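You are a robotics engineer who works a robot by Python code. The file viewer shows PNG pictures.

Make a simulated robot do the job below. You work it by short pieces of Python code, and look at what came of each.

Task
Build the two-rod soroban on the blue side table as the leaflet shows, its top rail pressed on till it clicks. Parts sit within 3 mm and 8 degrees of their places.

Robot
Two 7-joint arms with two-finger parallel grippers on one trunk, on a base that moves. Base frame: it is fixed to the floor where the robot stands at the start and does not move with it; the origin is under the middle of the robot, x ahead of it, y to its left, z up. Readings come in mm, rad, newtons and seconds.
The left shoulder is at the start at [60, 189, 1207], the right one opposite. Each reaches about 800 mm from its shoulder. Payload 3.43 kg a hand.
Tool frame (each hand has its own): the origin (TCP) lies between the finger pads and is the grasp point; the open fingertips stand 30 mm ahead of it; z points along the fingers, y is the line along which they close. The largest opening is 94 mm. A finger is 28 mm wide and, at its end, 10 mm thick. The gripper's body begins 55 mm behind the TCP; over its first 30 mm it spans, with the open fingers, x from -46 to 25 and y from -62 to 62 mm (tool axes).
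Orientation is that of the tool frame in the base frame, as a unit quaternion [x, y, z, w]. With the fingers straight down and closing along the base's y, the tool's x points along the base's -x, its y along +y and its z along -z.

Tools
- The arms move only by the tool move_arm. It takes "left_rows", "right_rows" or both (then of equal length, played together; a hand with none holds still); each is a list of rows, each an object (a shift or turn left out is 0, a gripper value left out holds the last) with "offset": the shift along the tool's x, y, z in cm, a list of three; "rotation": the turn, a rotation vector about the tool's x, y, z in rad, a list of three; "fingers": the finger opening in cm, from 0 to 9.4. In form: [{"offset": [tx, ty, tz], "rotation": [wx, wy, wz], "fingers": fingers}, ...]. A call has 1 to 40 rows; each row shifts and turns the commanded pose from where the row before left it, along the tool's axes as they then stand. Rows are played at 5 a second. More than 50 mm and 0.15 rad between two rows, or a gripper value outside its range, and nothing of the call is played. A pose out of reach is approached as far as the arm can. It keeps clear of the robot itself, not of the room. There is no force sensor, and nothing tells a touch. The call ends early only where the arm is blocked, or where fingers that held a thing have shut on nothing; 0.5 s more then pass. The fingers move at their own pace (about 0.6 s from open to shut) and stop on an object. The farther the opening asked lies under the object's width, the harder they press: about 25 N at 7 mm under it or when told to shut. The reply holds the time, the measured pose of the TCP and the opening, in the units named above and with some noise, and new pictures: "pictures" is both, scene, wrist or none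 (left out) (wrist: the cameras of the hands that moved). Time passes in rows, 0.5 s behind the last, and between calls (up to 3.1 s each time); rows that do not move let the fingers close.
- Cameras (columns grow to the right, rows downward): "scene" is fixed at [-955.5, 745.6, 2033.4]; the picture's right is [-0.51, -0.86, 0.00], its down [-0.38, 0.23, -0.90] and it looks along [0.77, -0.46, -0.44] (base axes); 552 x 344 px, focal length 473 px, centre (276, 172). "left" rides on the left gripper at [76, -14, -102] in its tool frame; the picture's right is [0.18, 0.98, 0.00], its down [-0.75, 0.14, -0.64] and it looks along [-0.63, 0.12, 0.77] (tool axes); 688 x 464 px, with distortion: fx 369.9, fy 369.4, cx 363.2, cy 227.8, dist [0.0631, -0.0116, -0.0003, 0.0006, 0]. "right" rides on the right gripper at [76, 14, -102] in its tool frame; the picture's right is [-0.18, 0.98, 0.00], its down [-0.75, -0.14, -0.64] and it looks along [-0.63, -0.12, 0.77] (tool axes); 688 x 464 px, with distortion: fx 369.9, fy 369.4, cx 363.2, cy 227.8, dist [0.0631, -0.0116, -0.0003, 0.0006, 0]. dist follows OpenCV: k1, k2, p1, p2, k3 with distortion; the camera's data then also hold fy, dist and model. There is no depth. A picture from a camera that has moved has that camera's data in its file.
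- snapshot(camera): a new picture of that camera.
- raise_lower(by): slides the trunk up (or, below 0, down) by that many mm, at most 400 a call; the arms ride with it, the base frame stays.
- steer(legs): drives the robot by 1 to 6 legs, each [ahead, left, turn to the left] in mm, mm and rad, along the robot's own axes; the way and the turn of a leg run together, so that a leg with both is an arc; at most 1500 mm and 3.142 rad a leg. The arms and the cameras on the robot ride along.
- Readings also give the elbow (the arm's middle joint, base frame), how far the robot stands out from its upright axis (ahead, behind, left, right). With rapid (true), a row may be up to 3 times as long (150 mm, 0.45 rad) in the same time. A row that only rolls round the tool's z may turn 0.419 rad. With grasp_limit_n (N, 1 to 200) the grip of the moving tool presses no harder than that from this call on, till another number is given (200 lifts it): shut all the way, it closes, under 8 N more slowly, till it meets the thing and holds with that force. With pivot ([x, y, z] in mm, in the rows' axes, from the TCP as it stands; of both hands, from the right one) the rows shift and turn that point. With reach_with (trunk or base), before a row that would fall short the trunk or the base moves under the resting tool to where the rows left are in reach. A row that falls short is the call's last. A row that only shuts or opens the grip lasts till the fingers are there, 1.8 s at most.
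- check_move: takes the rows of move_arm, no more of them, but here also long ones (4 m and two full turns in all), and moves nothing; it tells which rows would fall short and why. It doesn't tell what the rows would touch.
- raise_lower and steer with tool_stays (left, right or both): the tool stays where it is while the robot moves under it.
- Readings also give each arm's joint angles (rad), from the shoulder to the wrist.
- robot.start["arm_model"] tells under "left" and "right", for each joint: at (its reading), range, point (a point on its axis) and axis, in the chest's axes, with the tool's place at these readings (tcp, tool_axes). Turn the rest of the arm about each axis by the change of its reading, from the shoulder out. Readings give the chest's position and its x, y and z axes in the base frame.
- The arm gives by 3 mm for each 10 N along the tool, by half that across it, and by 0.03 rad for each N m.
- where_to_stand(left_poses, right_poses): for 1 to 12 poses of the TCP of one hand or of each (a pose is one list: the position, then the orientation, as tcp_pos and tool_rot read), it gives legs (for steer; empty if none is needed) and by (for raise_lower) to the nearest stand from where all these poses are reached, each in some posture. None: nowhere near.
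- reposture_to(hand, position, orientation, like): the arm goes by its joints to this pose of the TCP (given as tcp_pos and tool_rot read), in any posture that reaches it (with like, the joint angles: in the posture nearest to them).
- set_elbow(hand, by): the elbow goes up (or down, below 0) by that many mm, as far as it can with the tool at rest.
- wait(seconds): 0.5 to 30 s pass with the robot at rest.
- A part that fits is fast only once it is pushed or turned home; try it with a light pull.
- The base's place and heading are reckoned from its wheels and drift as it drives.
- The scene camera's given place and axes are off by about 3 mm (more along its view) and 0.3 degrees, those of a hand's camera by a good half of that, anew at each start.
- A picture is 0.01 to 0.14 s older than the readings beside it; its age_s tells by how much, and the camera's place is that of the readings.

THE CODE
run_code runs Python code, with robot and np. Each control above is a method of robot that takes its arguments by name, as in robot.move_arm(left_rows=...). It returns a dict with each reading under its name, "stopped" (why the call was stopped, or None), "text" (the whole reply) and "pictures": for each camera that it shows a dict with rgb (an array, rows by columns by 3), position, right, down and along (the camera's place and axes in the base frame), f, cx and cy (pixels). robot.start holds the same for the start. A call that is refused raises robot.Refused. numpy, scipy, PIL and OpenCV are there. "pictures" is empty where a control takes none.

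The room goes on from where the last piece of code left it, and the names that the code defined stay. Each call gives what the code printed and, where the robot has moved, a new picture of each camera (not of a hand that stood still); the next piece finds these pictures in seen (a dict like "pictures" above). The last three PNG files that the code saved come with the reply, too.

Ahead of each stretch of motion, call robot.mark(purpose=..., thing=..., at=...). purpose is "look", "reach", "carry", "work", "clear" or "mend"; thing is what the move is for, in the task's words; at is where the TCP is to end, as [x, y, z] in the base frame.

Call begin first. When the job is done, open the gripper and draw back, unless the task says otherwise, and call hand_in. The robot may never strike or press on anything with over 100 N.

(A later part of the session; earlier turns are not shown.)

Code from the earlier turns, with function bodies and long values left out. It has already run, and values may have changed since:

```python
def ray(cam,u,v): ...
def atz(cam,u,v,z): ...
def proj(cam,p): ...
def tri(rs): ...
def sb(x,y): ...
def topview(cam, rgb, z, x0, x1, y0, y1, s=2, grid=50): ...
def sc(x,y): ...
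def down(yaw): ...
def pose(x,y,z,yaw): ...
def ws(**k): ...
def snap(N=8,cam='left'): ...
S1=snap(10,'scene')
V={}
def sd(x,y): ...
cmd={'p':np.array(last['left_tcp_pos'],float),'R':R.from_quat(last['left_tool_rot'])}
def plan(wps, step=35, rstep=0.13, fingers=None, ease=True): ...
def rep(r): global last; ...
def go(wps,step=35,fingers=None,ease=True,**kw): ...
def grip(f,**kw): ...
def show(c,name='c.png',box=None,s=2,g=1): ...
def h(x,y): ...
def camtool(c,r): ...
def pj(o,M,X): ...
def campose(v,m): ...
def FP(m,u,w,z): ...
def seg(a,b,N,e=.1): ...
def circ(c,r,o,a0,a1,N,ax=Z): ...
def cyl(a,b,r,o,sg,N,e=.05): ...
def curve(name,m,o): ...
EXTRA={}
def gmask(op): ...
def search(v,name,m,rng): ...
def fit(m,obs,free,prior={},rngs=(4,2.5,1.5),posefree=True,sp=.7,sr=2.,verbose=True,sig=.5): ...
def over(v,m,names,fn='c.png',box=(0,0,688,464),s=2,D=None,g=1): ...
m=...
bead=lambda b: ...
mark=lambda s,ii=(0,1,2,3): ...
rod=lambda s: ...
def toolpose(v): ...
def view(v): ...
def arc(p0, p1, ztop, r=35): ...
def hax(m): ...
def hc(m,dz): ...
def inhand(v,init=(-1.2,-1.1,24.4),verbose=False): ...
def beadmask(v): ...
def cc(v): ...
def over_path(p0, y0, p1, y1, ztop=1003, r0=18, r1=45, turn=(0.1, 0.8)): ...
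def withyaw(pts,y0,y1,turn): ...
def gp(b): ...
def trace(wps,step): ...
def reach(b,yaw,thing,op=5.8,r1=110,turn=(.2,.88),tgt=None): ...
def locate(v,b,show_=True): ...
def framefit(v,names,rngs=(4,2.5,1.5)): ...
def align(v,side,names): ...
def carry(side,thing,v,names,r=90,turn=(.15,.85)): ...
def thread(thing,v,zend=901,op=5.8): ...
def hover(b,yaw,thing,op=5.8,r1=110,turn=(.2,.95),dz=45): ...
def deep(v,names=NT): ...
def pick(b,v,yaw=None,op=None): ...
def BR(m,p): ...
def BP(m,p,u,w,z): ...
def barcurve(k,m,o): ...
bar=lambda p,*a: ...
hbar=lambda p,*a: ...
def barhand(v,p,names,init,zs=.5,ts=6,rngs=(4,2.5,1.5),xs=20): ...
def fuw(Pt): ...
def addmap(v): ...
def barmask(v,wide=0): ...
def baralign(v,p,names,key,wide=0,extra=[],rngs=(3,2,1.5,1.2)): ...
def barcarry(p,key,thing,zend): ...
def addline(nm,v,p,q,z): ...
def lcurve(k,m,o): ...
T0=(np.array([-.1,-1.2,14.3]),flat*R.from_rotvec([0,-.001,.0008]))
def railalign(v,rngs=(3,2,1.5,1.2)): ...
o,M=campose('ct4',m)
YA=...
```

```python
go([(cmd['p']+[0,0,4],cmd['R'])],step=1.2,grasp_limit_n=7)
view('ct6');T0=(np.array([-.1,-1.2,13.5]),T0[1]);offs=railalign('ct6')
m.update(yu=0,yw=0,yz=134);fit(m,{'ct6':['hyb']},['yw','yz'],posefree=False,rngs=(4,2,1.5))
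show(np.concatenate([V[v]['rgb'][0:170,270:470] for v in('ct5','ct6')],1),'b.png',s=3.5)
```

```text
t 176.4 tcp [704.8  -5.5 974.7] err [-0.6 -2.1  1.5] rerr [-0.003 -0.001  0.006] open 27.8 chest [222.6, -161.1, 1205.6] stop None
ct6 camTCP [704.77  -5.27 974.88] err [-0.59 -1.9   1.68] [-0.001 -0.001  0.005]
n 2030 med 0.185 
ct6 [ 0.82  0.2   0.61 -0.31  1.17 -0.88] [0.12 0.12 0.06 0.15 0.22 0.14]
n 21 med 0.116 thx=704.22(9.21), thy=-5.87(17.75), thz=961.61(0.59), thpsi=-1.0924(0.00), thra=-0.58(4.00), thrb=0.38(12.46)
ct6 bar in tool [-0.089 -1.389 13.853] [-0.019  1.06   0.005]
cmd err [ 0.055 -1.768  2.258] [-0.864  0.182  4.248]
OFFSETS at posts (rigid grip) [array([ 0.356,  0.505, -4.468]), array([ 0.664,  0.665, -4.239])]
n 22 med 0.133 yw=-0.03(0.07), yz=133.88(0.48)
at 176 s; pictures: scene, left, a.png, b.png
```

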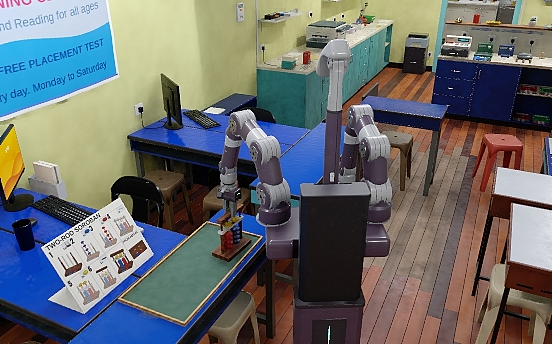

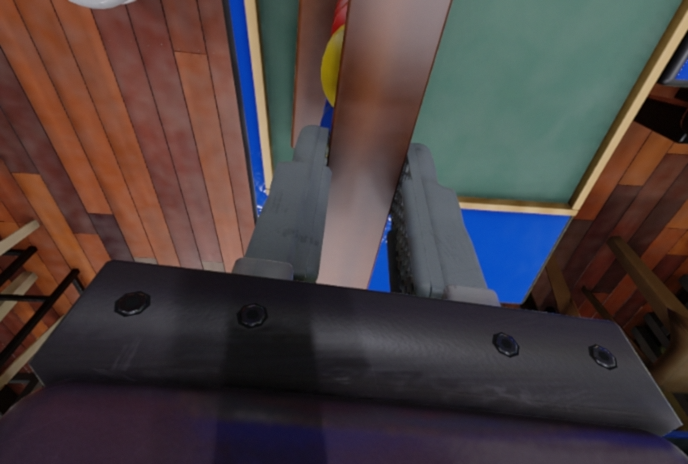

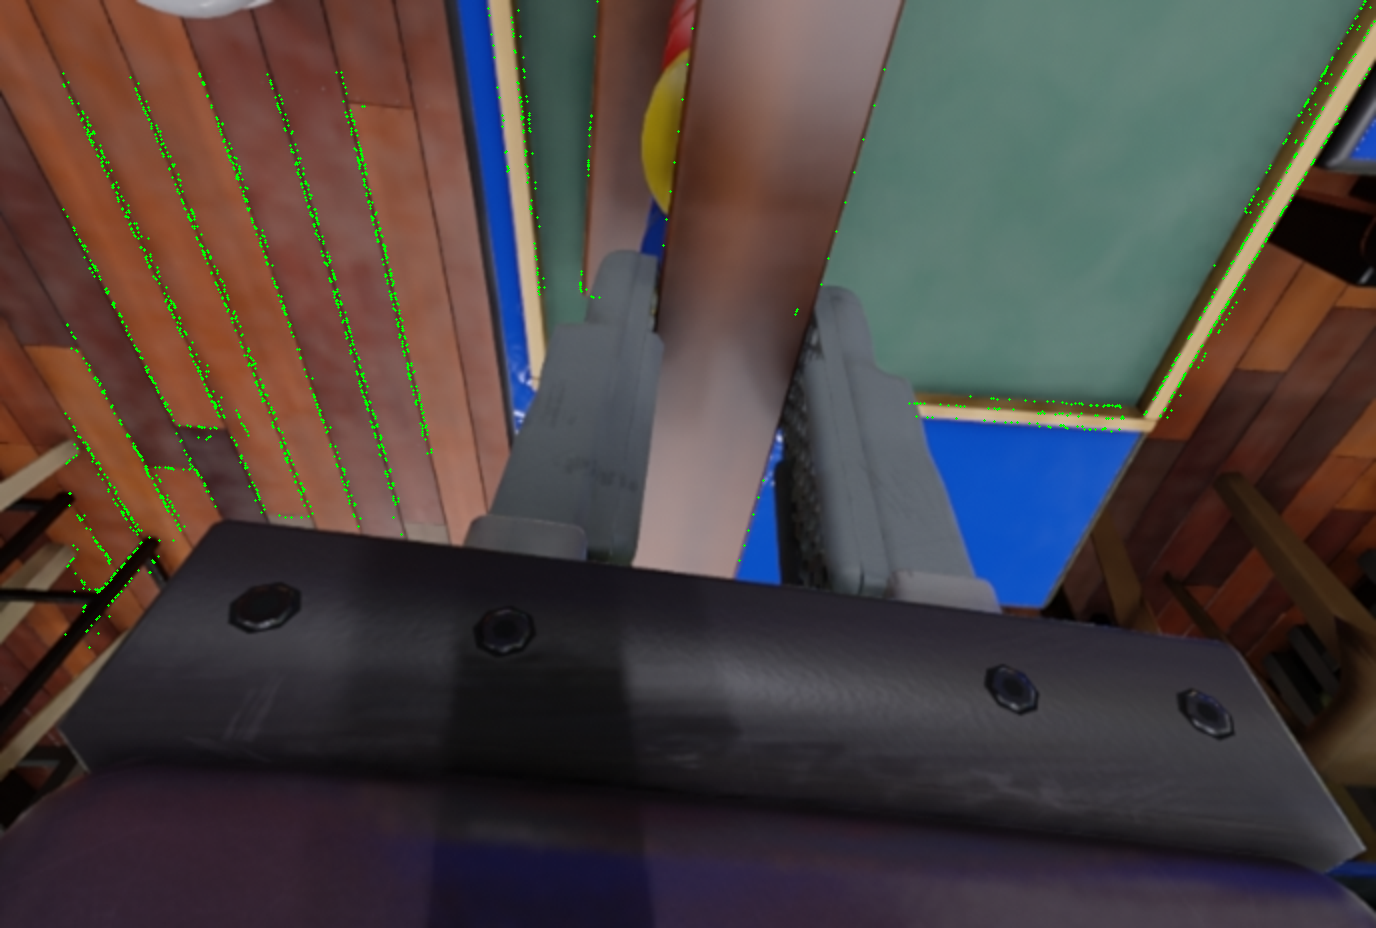

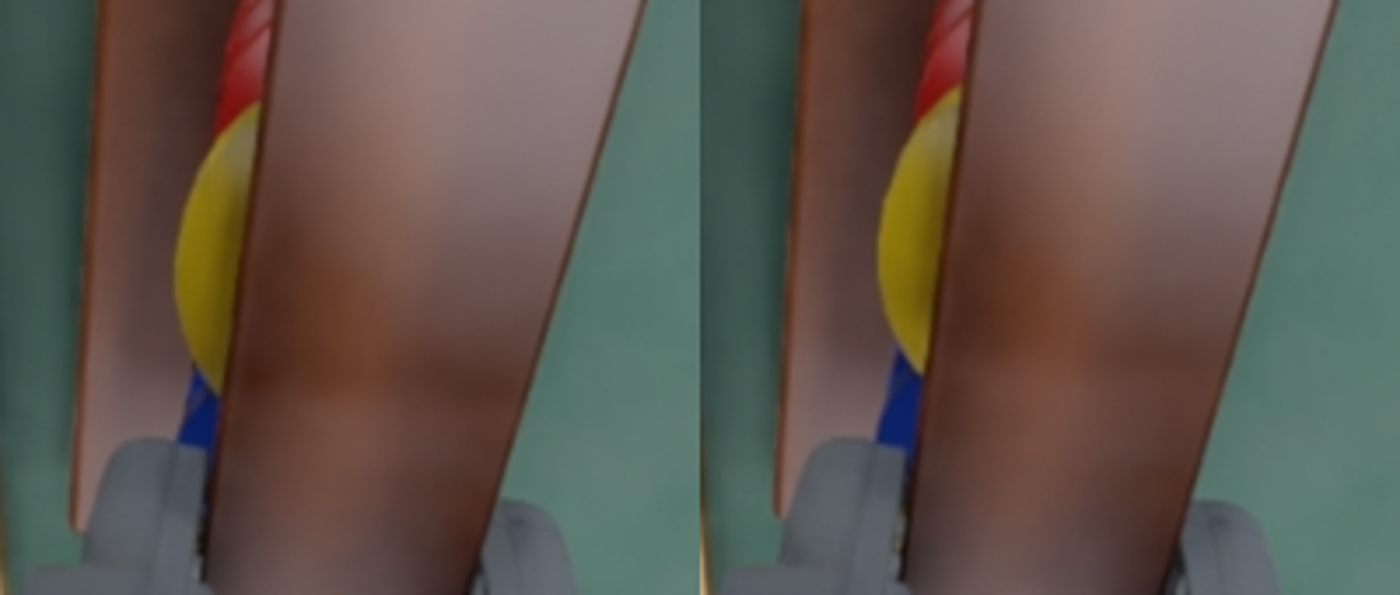

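```python
robot.mark(purpose='mend',thing='top rail',at=[float(cmd['p'][0]),float(cmd['p'][1]),995.])
go([(cmd['p']+[0,0,20],cmd['R'])],step=6,grasp_limit_n=60,fingers=0)
view('ct7');T0=(np.array([-.1,-1.2,13.9]),T0[1]);offs=railalign('ct7')
S6=snap(6,'scene');show(S6,'b.png',(200,185,270,265),12)
```

```text
t 177.7 tcp [703.7  -4.7 994.4] err [-1.7 -1.3  1.2] rerr [-0.001 -0.002  0.006] open 27.8 chest [221.5, -160.2, 1206.3] stop None
ct7 camTCP [703.69  -4.63 996.33] err [-1.67 -1.26  3.13] [-0.001  0.001  0.005]
n 2028 med 0.161 
ct7 [ 1.24 -0.22 -0.81  0.33  0.08 -1.45] [0.13 0.12 0.07 0.15 0.23 0.15]
n 22 med 0.078 thx=703.66(9.19), thy=-5.57(17.76), thz=981.56(0.57), thpsi=-1.0929(0.00), thra=-1.30(4.00), thrb=0.45(12.44)
ct7 bar in tool [-0.064 -1.334 13.933] [-0.002  0.815 -0.136]
cmd err [-0.528 -1.513  2.294] [-0.915  0.987  3.889]
OFFSETS at posts (rigid grip) [array([-0.23 ,  0.77 , 15.191]), array([ 0.034,  0.907, 15.376])]
at 178 s; pictures: scene, left, a.png, b.png
```

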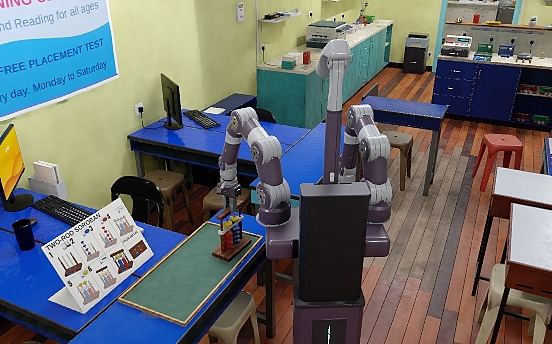

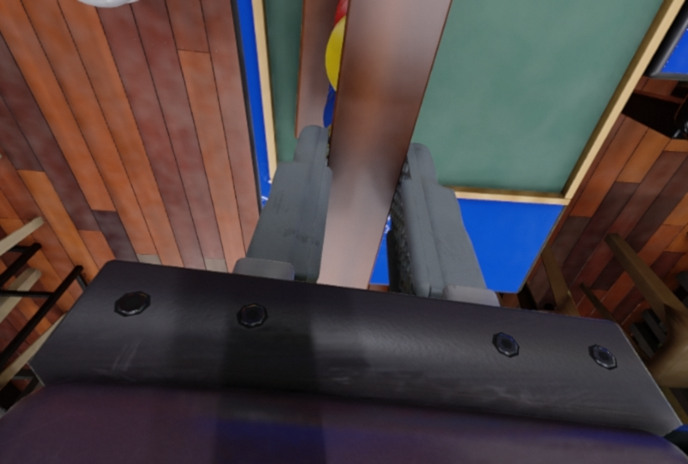

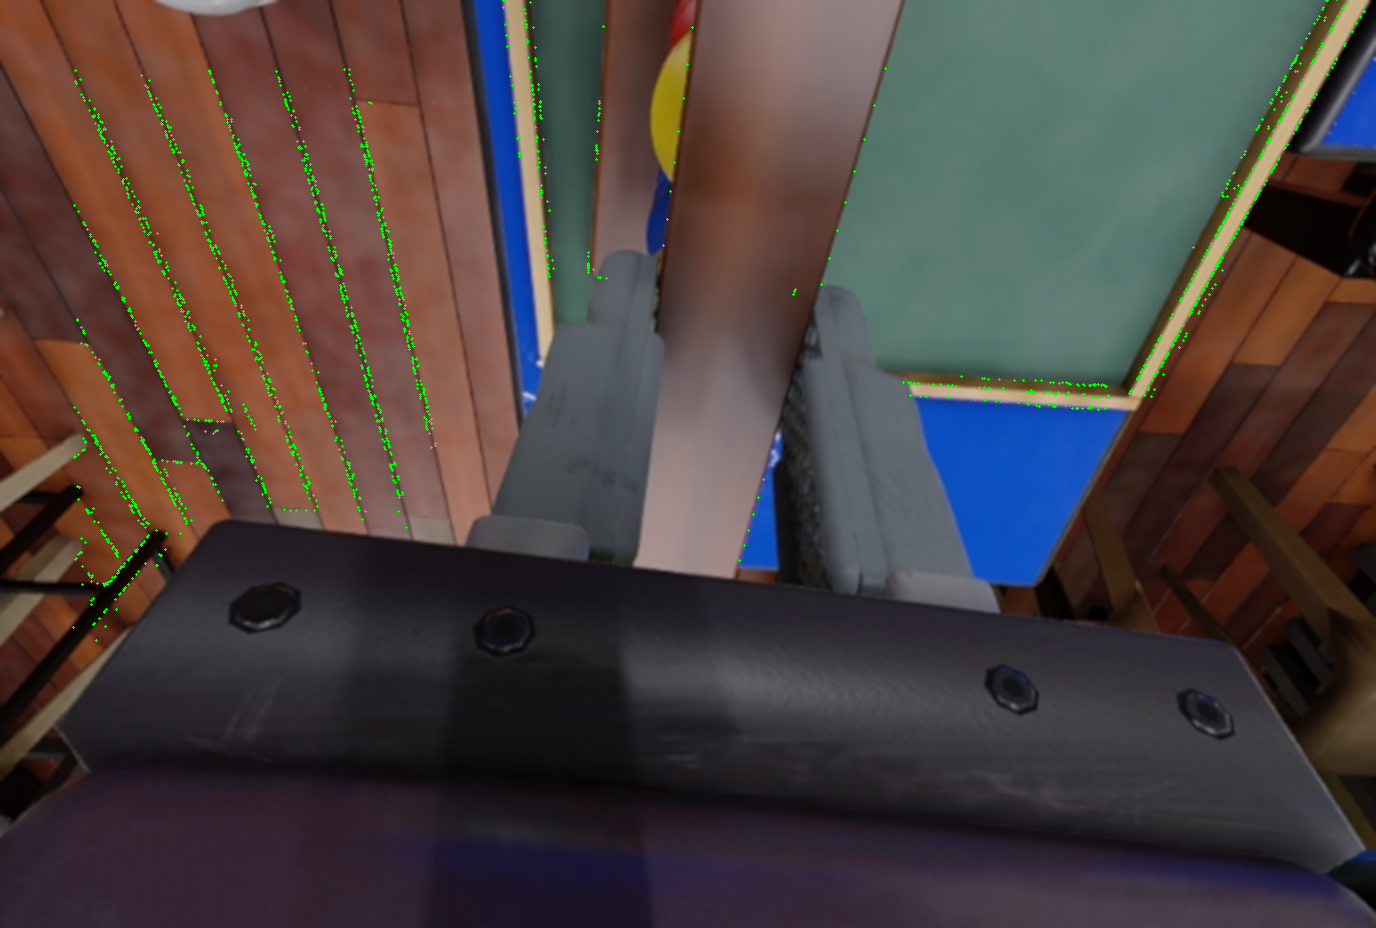

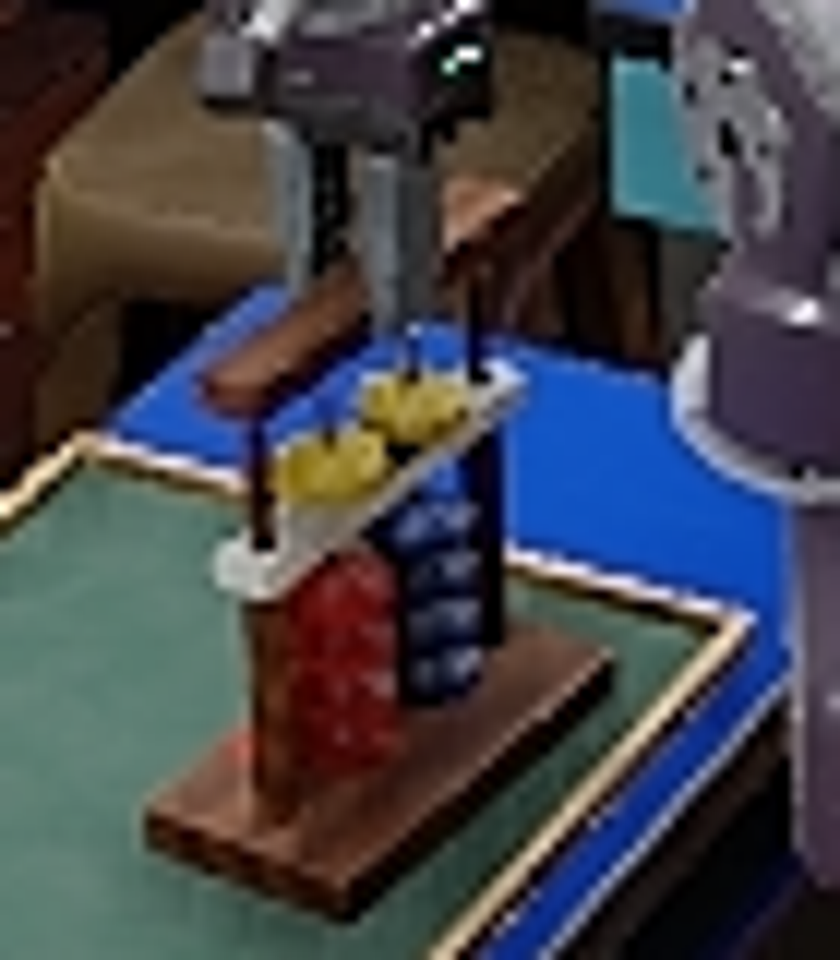

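```python
robot.mark(purpose='work',thing='top rail',at=[float(cmd['p'][0]),float(cmd['p'][1]),969.])
xy=cmd['p'][:2]+[.05,-.3]
go([(np.r_[xy,985],cmd['R']),(np.r_[xy,956.5],cmd['R'])],step=3.5,fingers=0)
view('ct8');offs=railalign('ct8')
```

```text
t 180.5 tcp [703.9  -5.3 968.8] err [-1.5 -1.6 12.3] rerr [ 0.003 -0.006  0.003] open 27.3 chest [220.1, -162.2, 1206.7] stop None
ct8 camTCP [705.9   -4.97 967.07] err [ 0.49 -1.3  10.57] [ 0.002 -0.003  0.005]
n 2016 med 0.183 
ct8 [-0.66 -0.49  0.75 -0.46  0.64 -0.76] [0.12 0.12 0.06 0.15 0.23 0.15]
n 21 med 0.099 thx=703.43(9.22), thy=-4.90(17.69), thz=956.34(0.63), thpsi=-1.0906(0.00), thra=3.10(4.00), thrb=2.45(12.32)
ct8 bar in tool [ 1.352 -1.24  11.48 ] [0.122 2.788 2.081]
cmd err [-0.288 -1.873 11.323] [ 1.065 -2.798  3.969]
OFFSETS at posts (rigid grip) [array([  0.173,   0.17 , -12.484]), array([  0.447,   0.312, -12.302])]
at 180 s; pictures: scene, left, a.png
```

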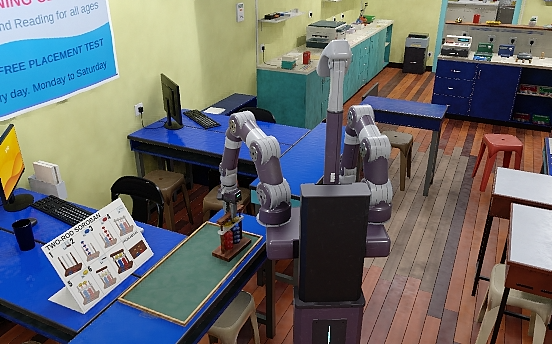

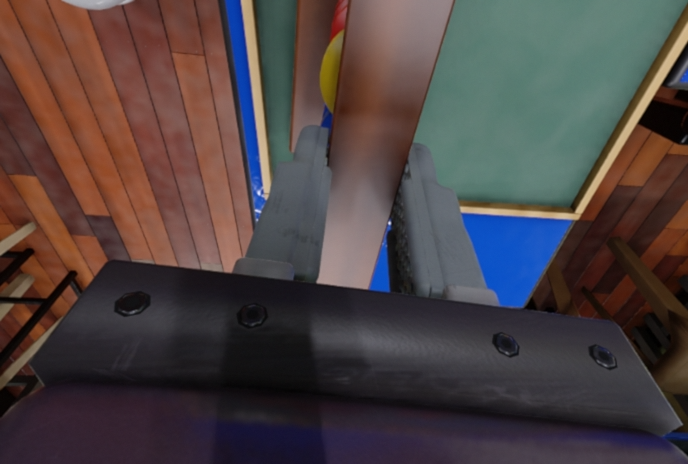

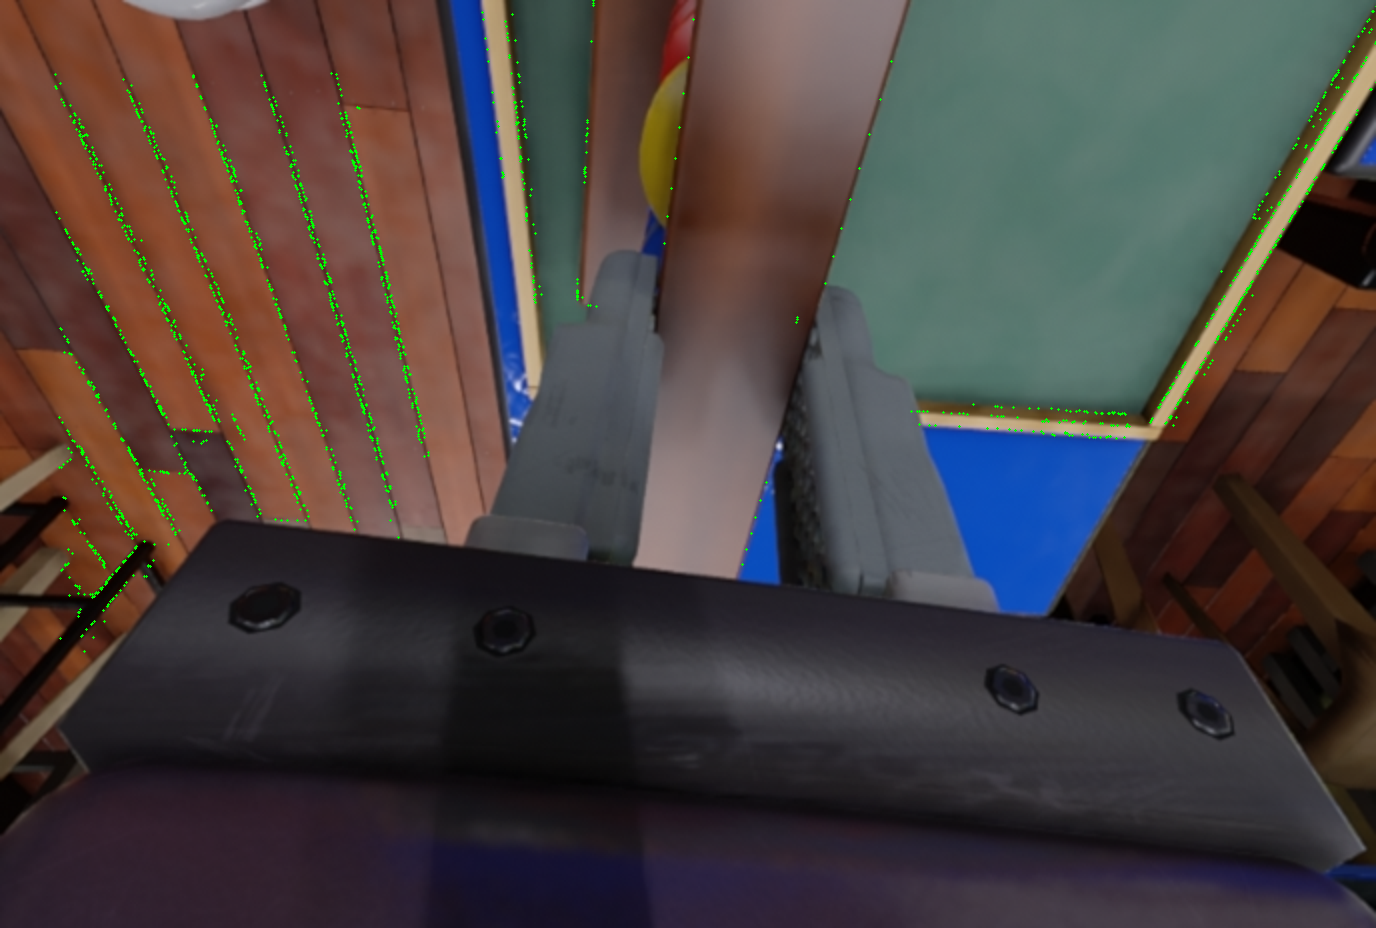

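```python
robot.mark(purpose='work',thing='top rail',at=[float(cmd['p'][0]),float(cmd['p'][1]),972.])
go([(np.r_[cmd['p'][:2],966.2],cmd['R'])],step=4)
view('ct9');offs=railalign('ct9')
rows,p,Q=plan([(np.r_[cmd['p'][:2],968.2],cmd['R'])],step=1.0,ease=False)
r=robot.move_arm(left_rows=[{'fingers':0},{},{},{}]+rows,grasp_limit_n=3);cmd['p']=p;rep(r)
view('ct10');offs=railalign('ct10')
```

```text
t 181.4 tcp [704.   -5.3 968.5] err [-1.4 -1.6  2.3] rerr [ 0.002 -0.004  0.003] open 27.4 chest [222.0, -160.5, 1205.7] stop None
ct9 camTCP [705.96  -4.97 966.91] err [ 0.55 -1.29  0.71] [ 0.001 -0.003  0.004]
n 2000 med 0.176 
ct9 [-0.72 -0.52  0.64 -0.45  0.19 -0.78] [0.12 0.12 0.06 0.15 0.23 0.14]
n 21 med 0.266 thx=703.93(9.27), thy=-5.63(17.71), thz=955.06(0.61), thpsi=-1.0877(0.00), thra=2.82(4.00), thrb=-5.07(12.40)
ct9 bar in tool [ 0.534 -1.161 12.5  ] [ 0.087 -3.942  5.248]
cmd err [-0.238 -1.9    1.362] [ 0.264 -2.953  3.744]
OFFSETS at posts (rigid grip) [array([  0.242,   0.125, -12.798]), array([  0.488,   0.253, -12.51 ])]
t 182.9 tcp [704.7  -6.  968.6] err [-0.7 -2.3  0.4] rerr [-0.001 -0.002  0.006] open 28.2 chest [224.4, -161.0, 1207.0] stop None
ct10 camTCP [704.98  -4.65 967.23] err [-0.43 -0.98 -0.97] [ 0.    -0.001  0.003]
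n 2014 med 0.173 
ct10 [ 0.22 -0.73  1.21 -0.87  0.68  0.33] [0.12 0.12 0.06 0.15 0.23 0.14]
n 20 med 0.045 thx=704.46(9.24), thy=-6.86(17.72), thz=956.67(0.59), thpsi=-1.0908(0.00), thra=0.29(4.00), thrb=4.85(12.17)
ct10 bar in tool [-0.923 -1.266 11.791] [0.103 5.444 2.124]
cmd err [-0.258 -1.779  0.258] [-0.447 -0.435  3.762]
OFFSETS at posts (rigid grip) [array([  0.141,   0.223, -11.863]), array([  0.39 ,   0.352, -11.646])]
at 183 s; pictures: scene, a.png
```

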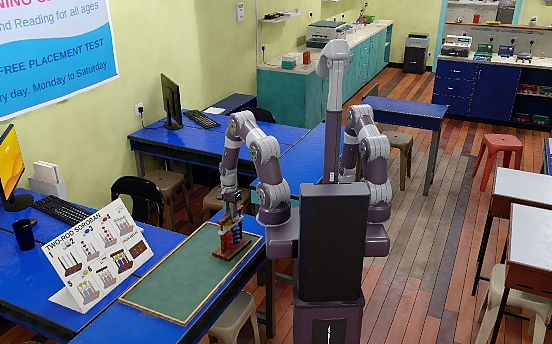

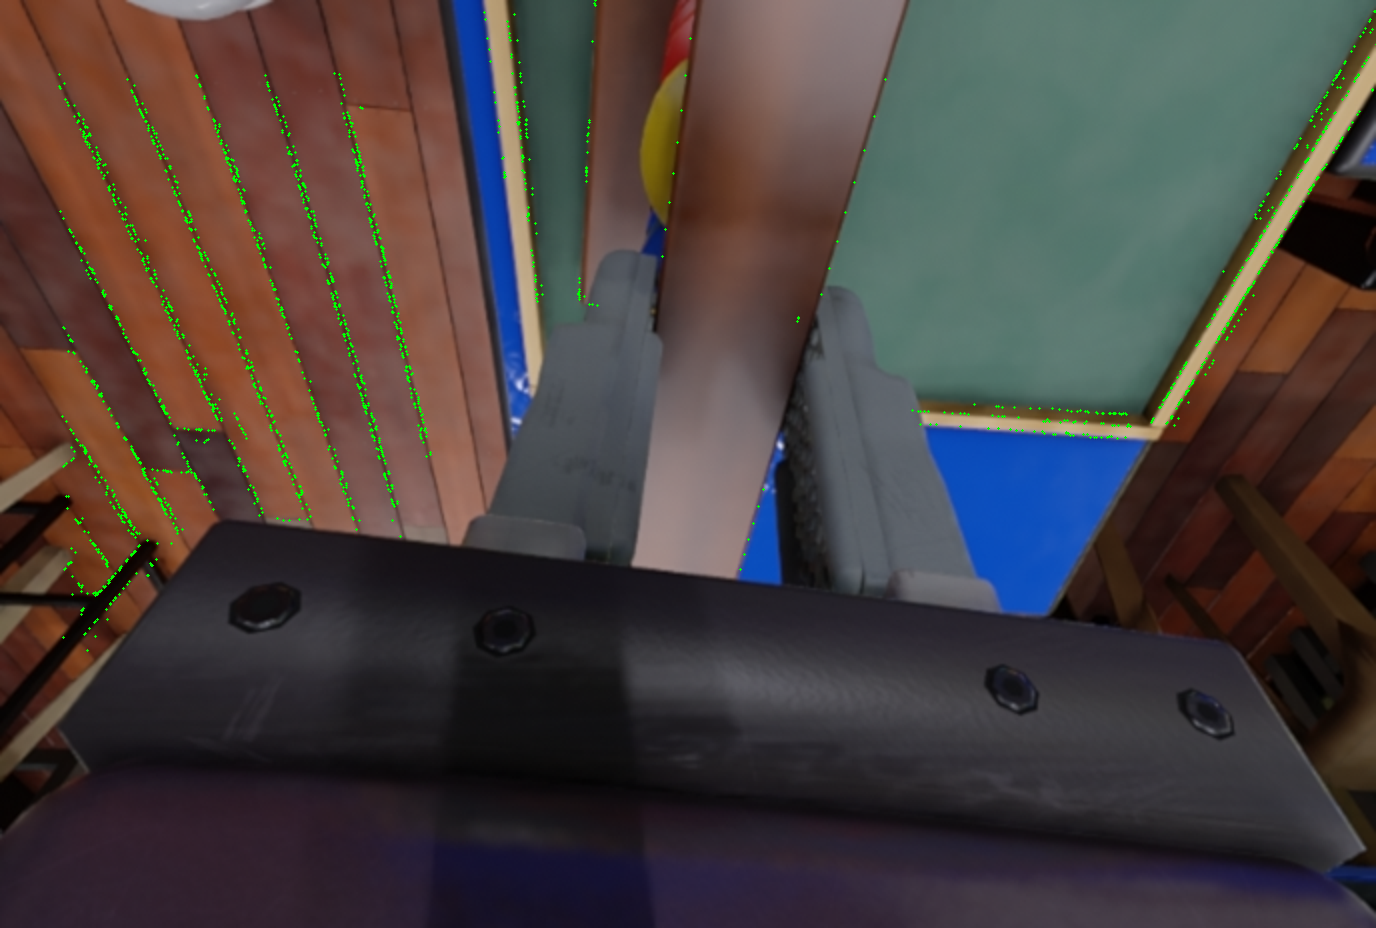

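```python
robot.mark(purpose='clear',thing='top rail',at=[600.,70.,1050.])
grip(7.0,grasp_limit_n=200)
view('ct11');offs=railalign('ct11')
for v in('ct8','ct9','ct10','ct11'):print(v,toolpose(v)[0])
HT2=hbar('th','shd:1:-55:52','shd:-1:-55:52');barhand('ct11','th',HT2,T0,rngs=(3,2,1.5),zs=2,ts=15)
```

```text
t 183.7 tcp [705.2  -6.2 970.2] err [-0.2 -2.5  2. ] rerr [0.    0.    0.006] open 70.3 chest [223.9, -161.2, 1207.0] stop None
ct11 camTCP [704.17  -5.34 971.08] err [-1.24 -1.66  2.88] [-0.     0.001  0.003]
n 1722 med 0.176 
ct11 [ 1.1  -0.48 -0.51 -0.18 -0.79  0.08] [0.13 0.13 0.07 0.16 0.24 0.16]
n 21 med 0.092 thx=704.16(9.20), thy=-6.63(17.76), thz=957.32(0.61), thpsi=-1.0930(0.00), thra=-0.37(4.00), thrb=-0.23(12.69)
ct11 bar in tool [-0.15  -1.416 13.306] [0.03  0.237 0.165]
cmd err [-0.056 -2.161  2.424] [-0.603  0.141  3.521]
OFFSETS at posts (rigid grip) [array([ 0.34 , -0.156, -9.688]), array([ 0.56 , -0.042, -9.488])]
ct8 [705.123  -5.545 967.823]
ct9 [705.174  -5.573 967.562]
ct10 [705.153  -5.451 968.458]
ct11 [705.355  -5.833 970.624]
n 44 med 0.077 thx=704.31(9.20), thy=-6.90(17.72), thz=957.36(0.29), thpsi=-1.0929(0.00), thra=-0.37(4.00), thrb=0.16(7.45)
ct11 bar in tool [-0.46  -1.407 13.265] [0.032 0.636 0.319]
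at 184 s; pictures: scene, left, a.png
```

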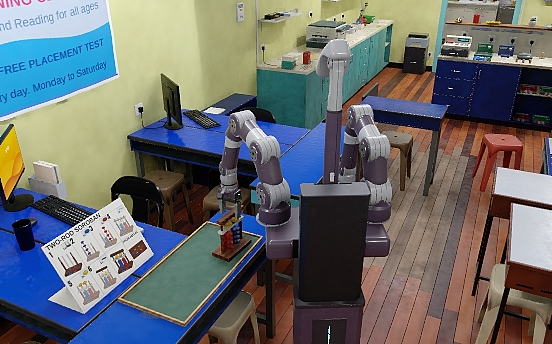

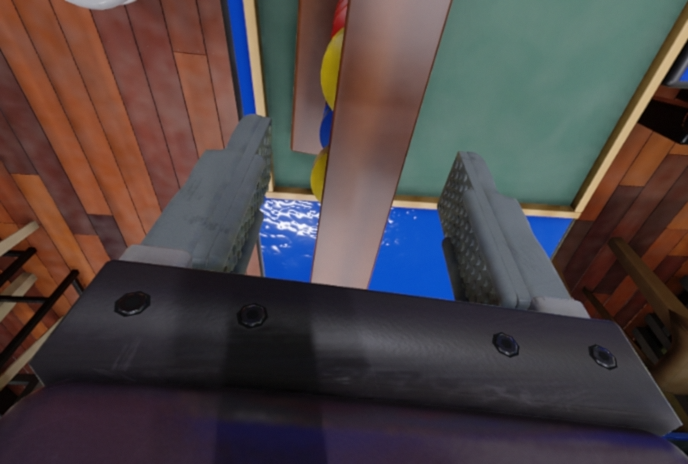

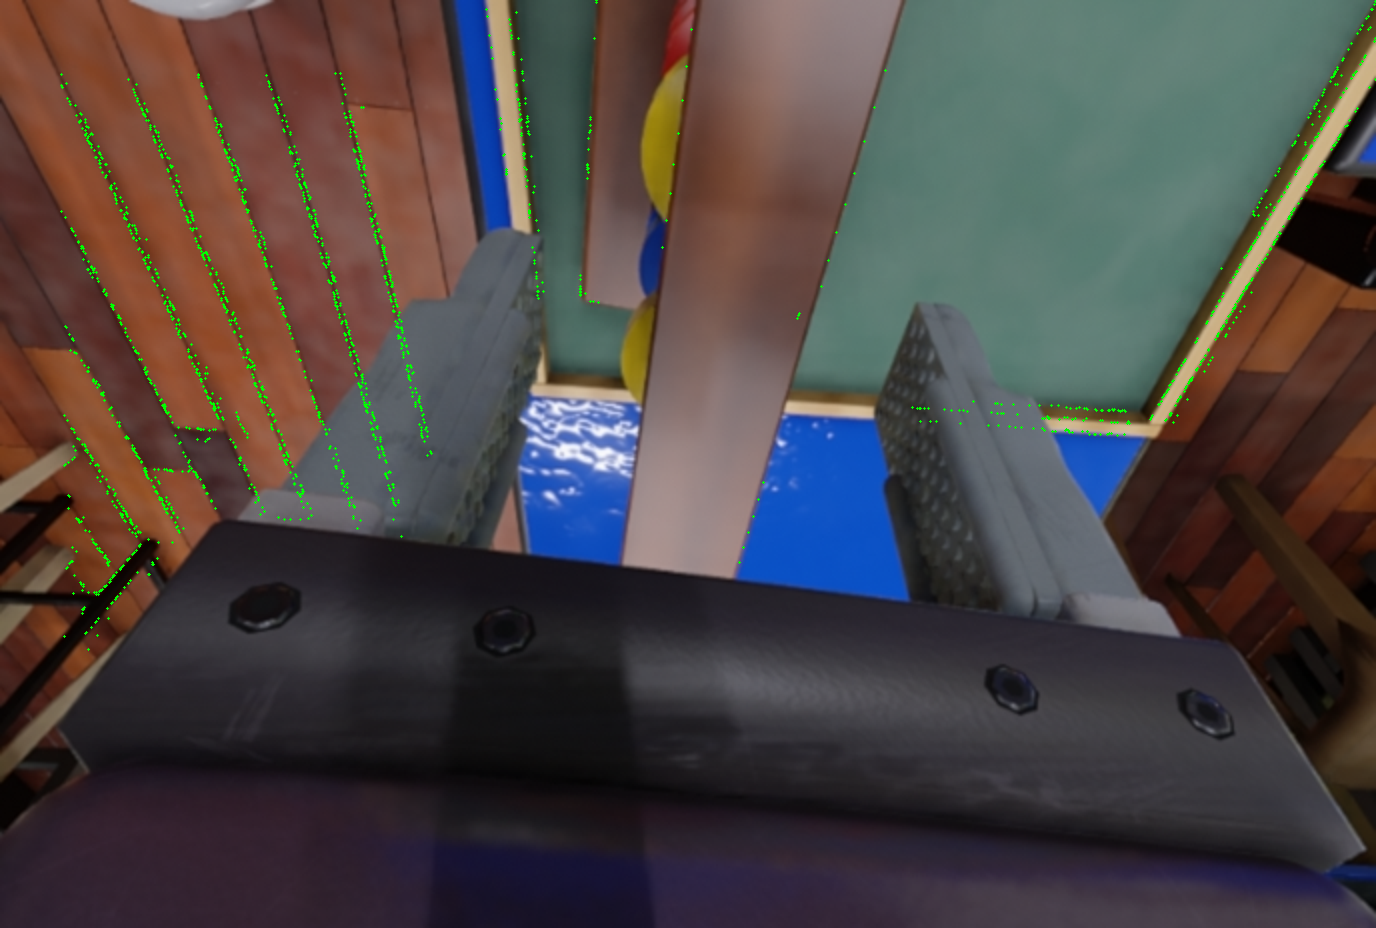

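```python
def railz(v):
    c=cc(v);a=(V[v]['rgb']/255.)**2.2;ws=[];ps=[]
    for y in range(55,100,2):
        row=a[y-0:y+1].mean(0);g=row[:,1]
        xl0=int(349-(y*0.125));xr0=int(452-y*.29)
        xs=np.arange(xl0-5,xl0+5);f=g[xs];hi=f[0];lo=f.min();j=np.argmax(f<(hi+lo)/2);xl=xs[j-1]+(f[j-1]-(hi+lo)/2)/(f[j-1]-f[j])
        xs=np.arange(xr0+7,xr0-5,-1);f=g[xs];hi=f[:2].mean();lo=f.min();j=np.argmax(f<(hi+lo)/2);xr=xs[j-1]-(f[j-1]-(hi+lo)/2)/(f[j-1]-f[j])
        wl=fuw(atz(c,xl,y,955.5))[1];wr=fuw(atz(c,xr,y,955.5))[1];ws.append(wr-wl);ps.append((wr+wl)/2)
    w=np.median(ws);H=c['position'][2]-955.5
    print(v,'width at 955.5: %.2f'%w,'-> top z %.2f'%(c['position'][2]-H*28/w+1),'centre w %.2f'%np.median(ps),'tcp z %.2f'%toolpose(v)[0][2])
for v in('ct2','ct3','ct4','ct5','ct6','ct8','ct9','ct10','ct11'):railz(v)
```

```text
ct2 width at 955.5: 28.64 -> top z 959.20 centre w 0.70 tcp z 973.74
ct3 width at 955.5: 28.02 -> top z 956.57 centre w 0.05 tcp z 971.04
ct4 width at 955.5: 27.95 -> top z 956.28 centre w 0.04 tcp z 968.61
ct5 width at 955.5: 27.96 -> top z 956.32 centre w 0.10 tcp z 968.52
ct6 width at 955.5: 29.05 -> top z 960.94 centre w 1.01 tcp z 975.46
ct8 width at 955.5: 27.95 -> top z 956.29 centre w 0.17 tcp z 967.82
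ct9 width at 955.5: 27.95 -> top z 956.31 centre w 0.20 tcp z 967.56
ct10 width at 955.5: 27.96 -> top z 956.32 centre w 0.17 tcp z 968.46
ct11 width at 955.5: 27.92 -> top z 956.18 centre w 0.17 tcp z 970.62
at 184 s; pictures: none, as the robot has not moved
```

```python
p0=cmd['p'].copy()
go([(w,cmd['R']) for w in arc(p0,[600,70,1050],1050,45)],step=25,fingers=9.4)
view('end');show(V['end'],'a.png',(200,0,600,320),3)
S7=snap(8,'scene');show(S7,'b.png',(195,195,270,275),12)
show(np.concatenate([S1['rgb'][170:344,0:300],S7['rgb'][170:344,0:300]],0),'c.png',s=3)
```

```text
t 185.9 tcp [ 597.9   68.1 1050.7] err [-2.1 -1.9  0.7] rerr [-0.003 -0.001  0.006] open 94.0 chest [221.7, -160.0, 1207.4] stop None
end camTCP [ 597.89   67.64 1051.9 ] err [-2.11 -2.36  1.9 ] [-0.001 -0.001  0.003]
at 186 s; pictures: scene, left, a.png, b.png, c.png
```

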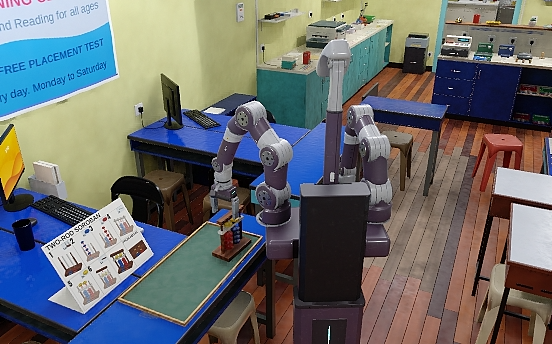

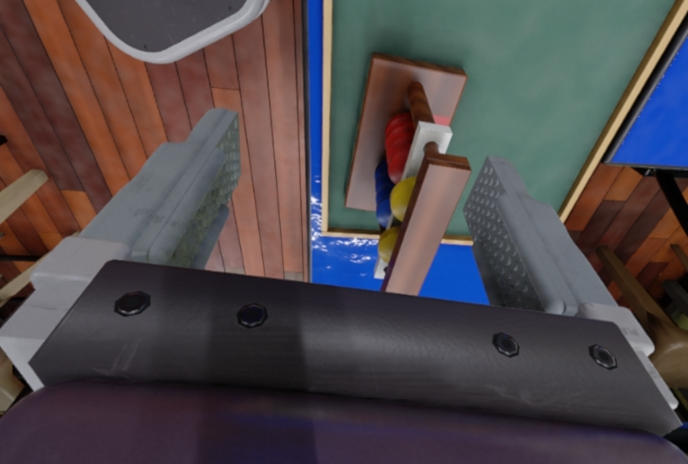

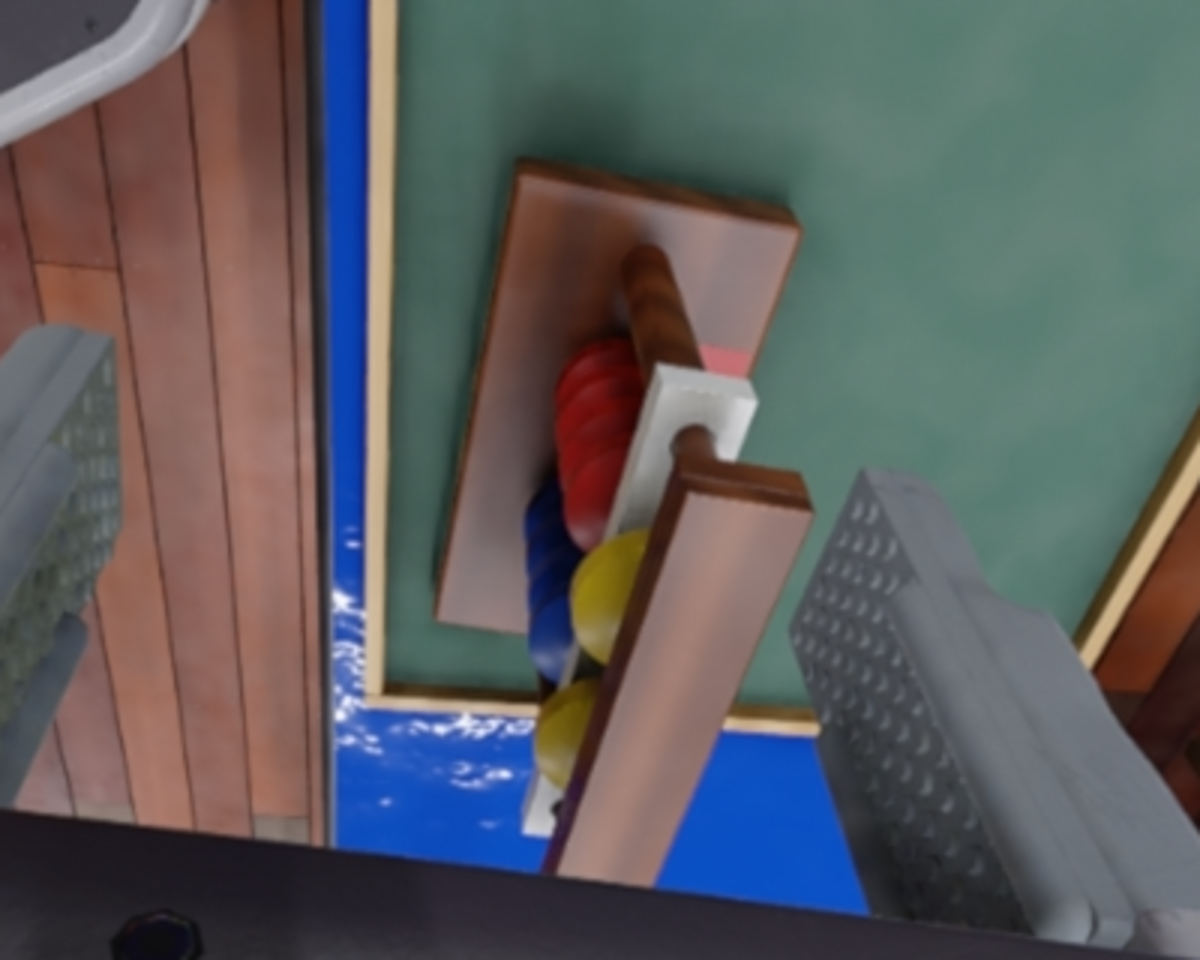

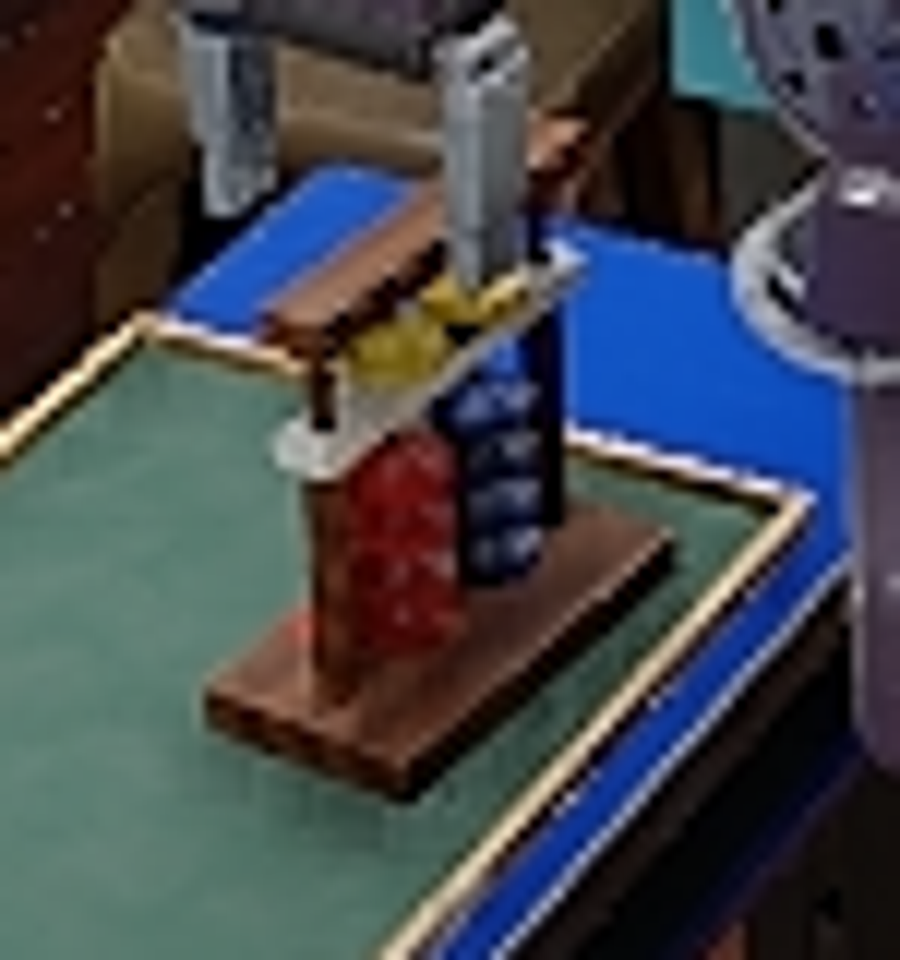

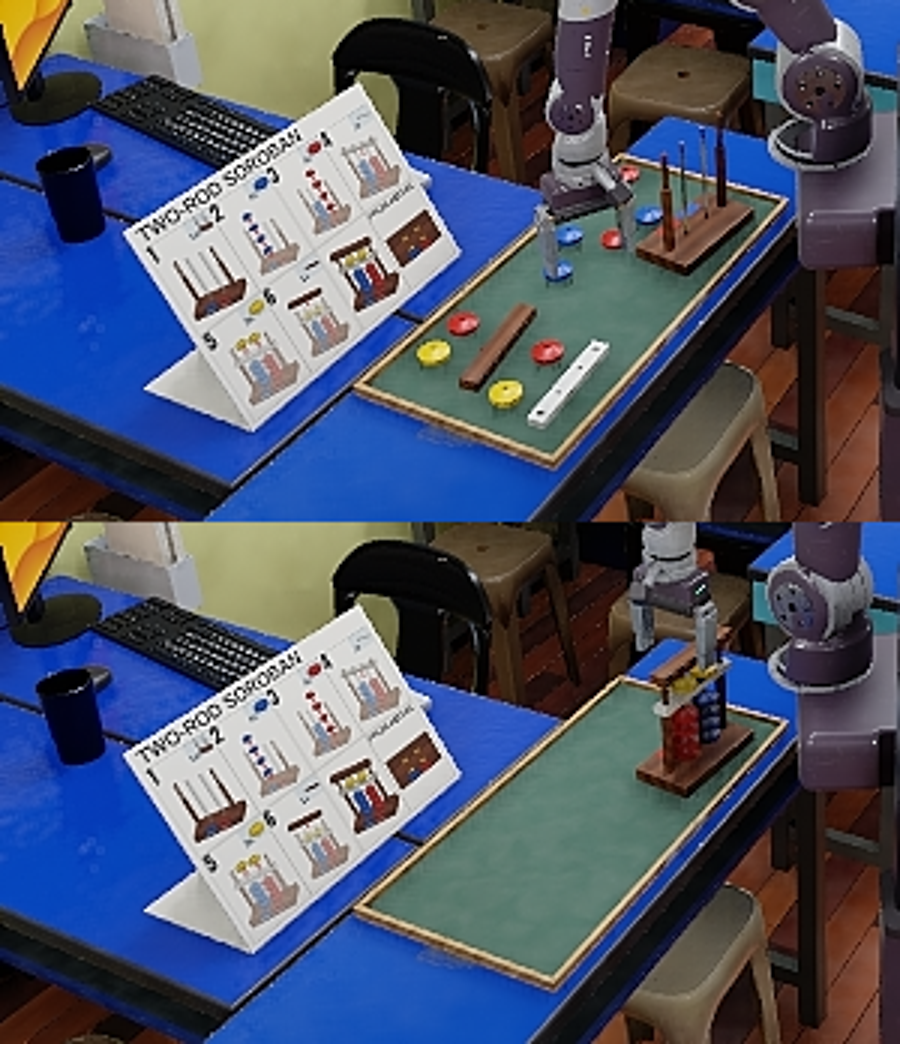

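Request:
hand_in()

```text
Handed in.
```

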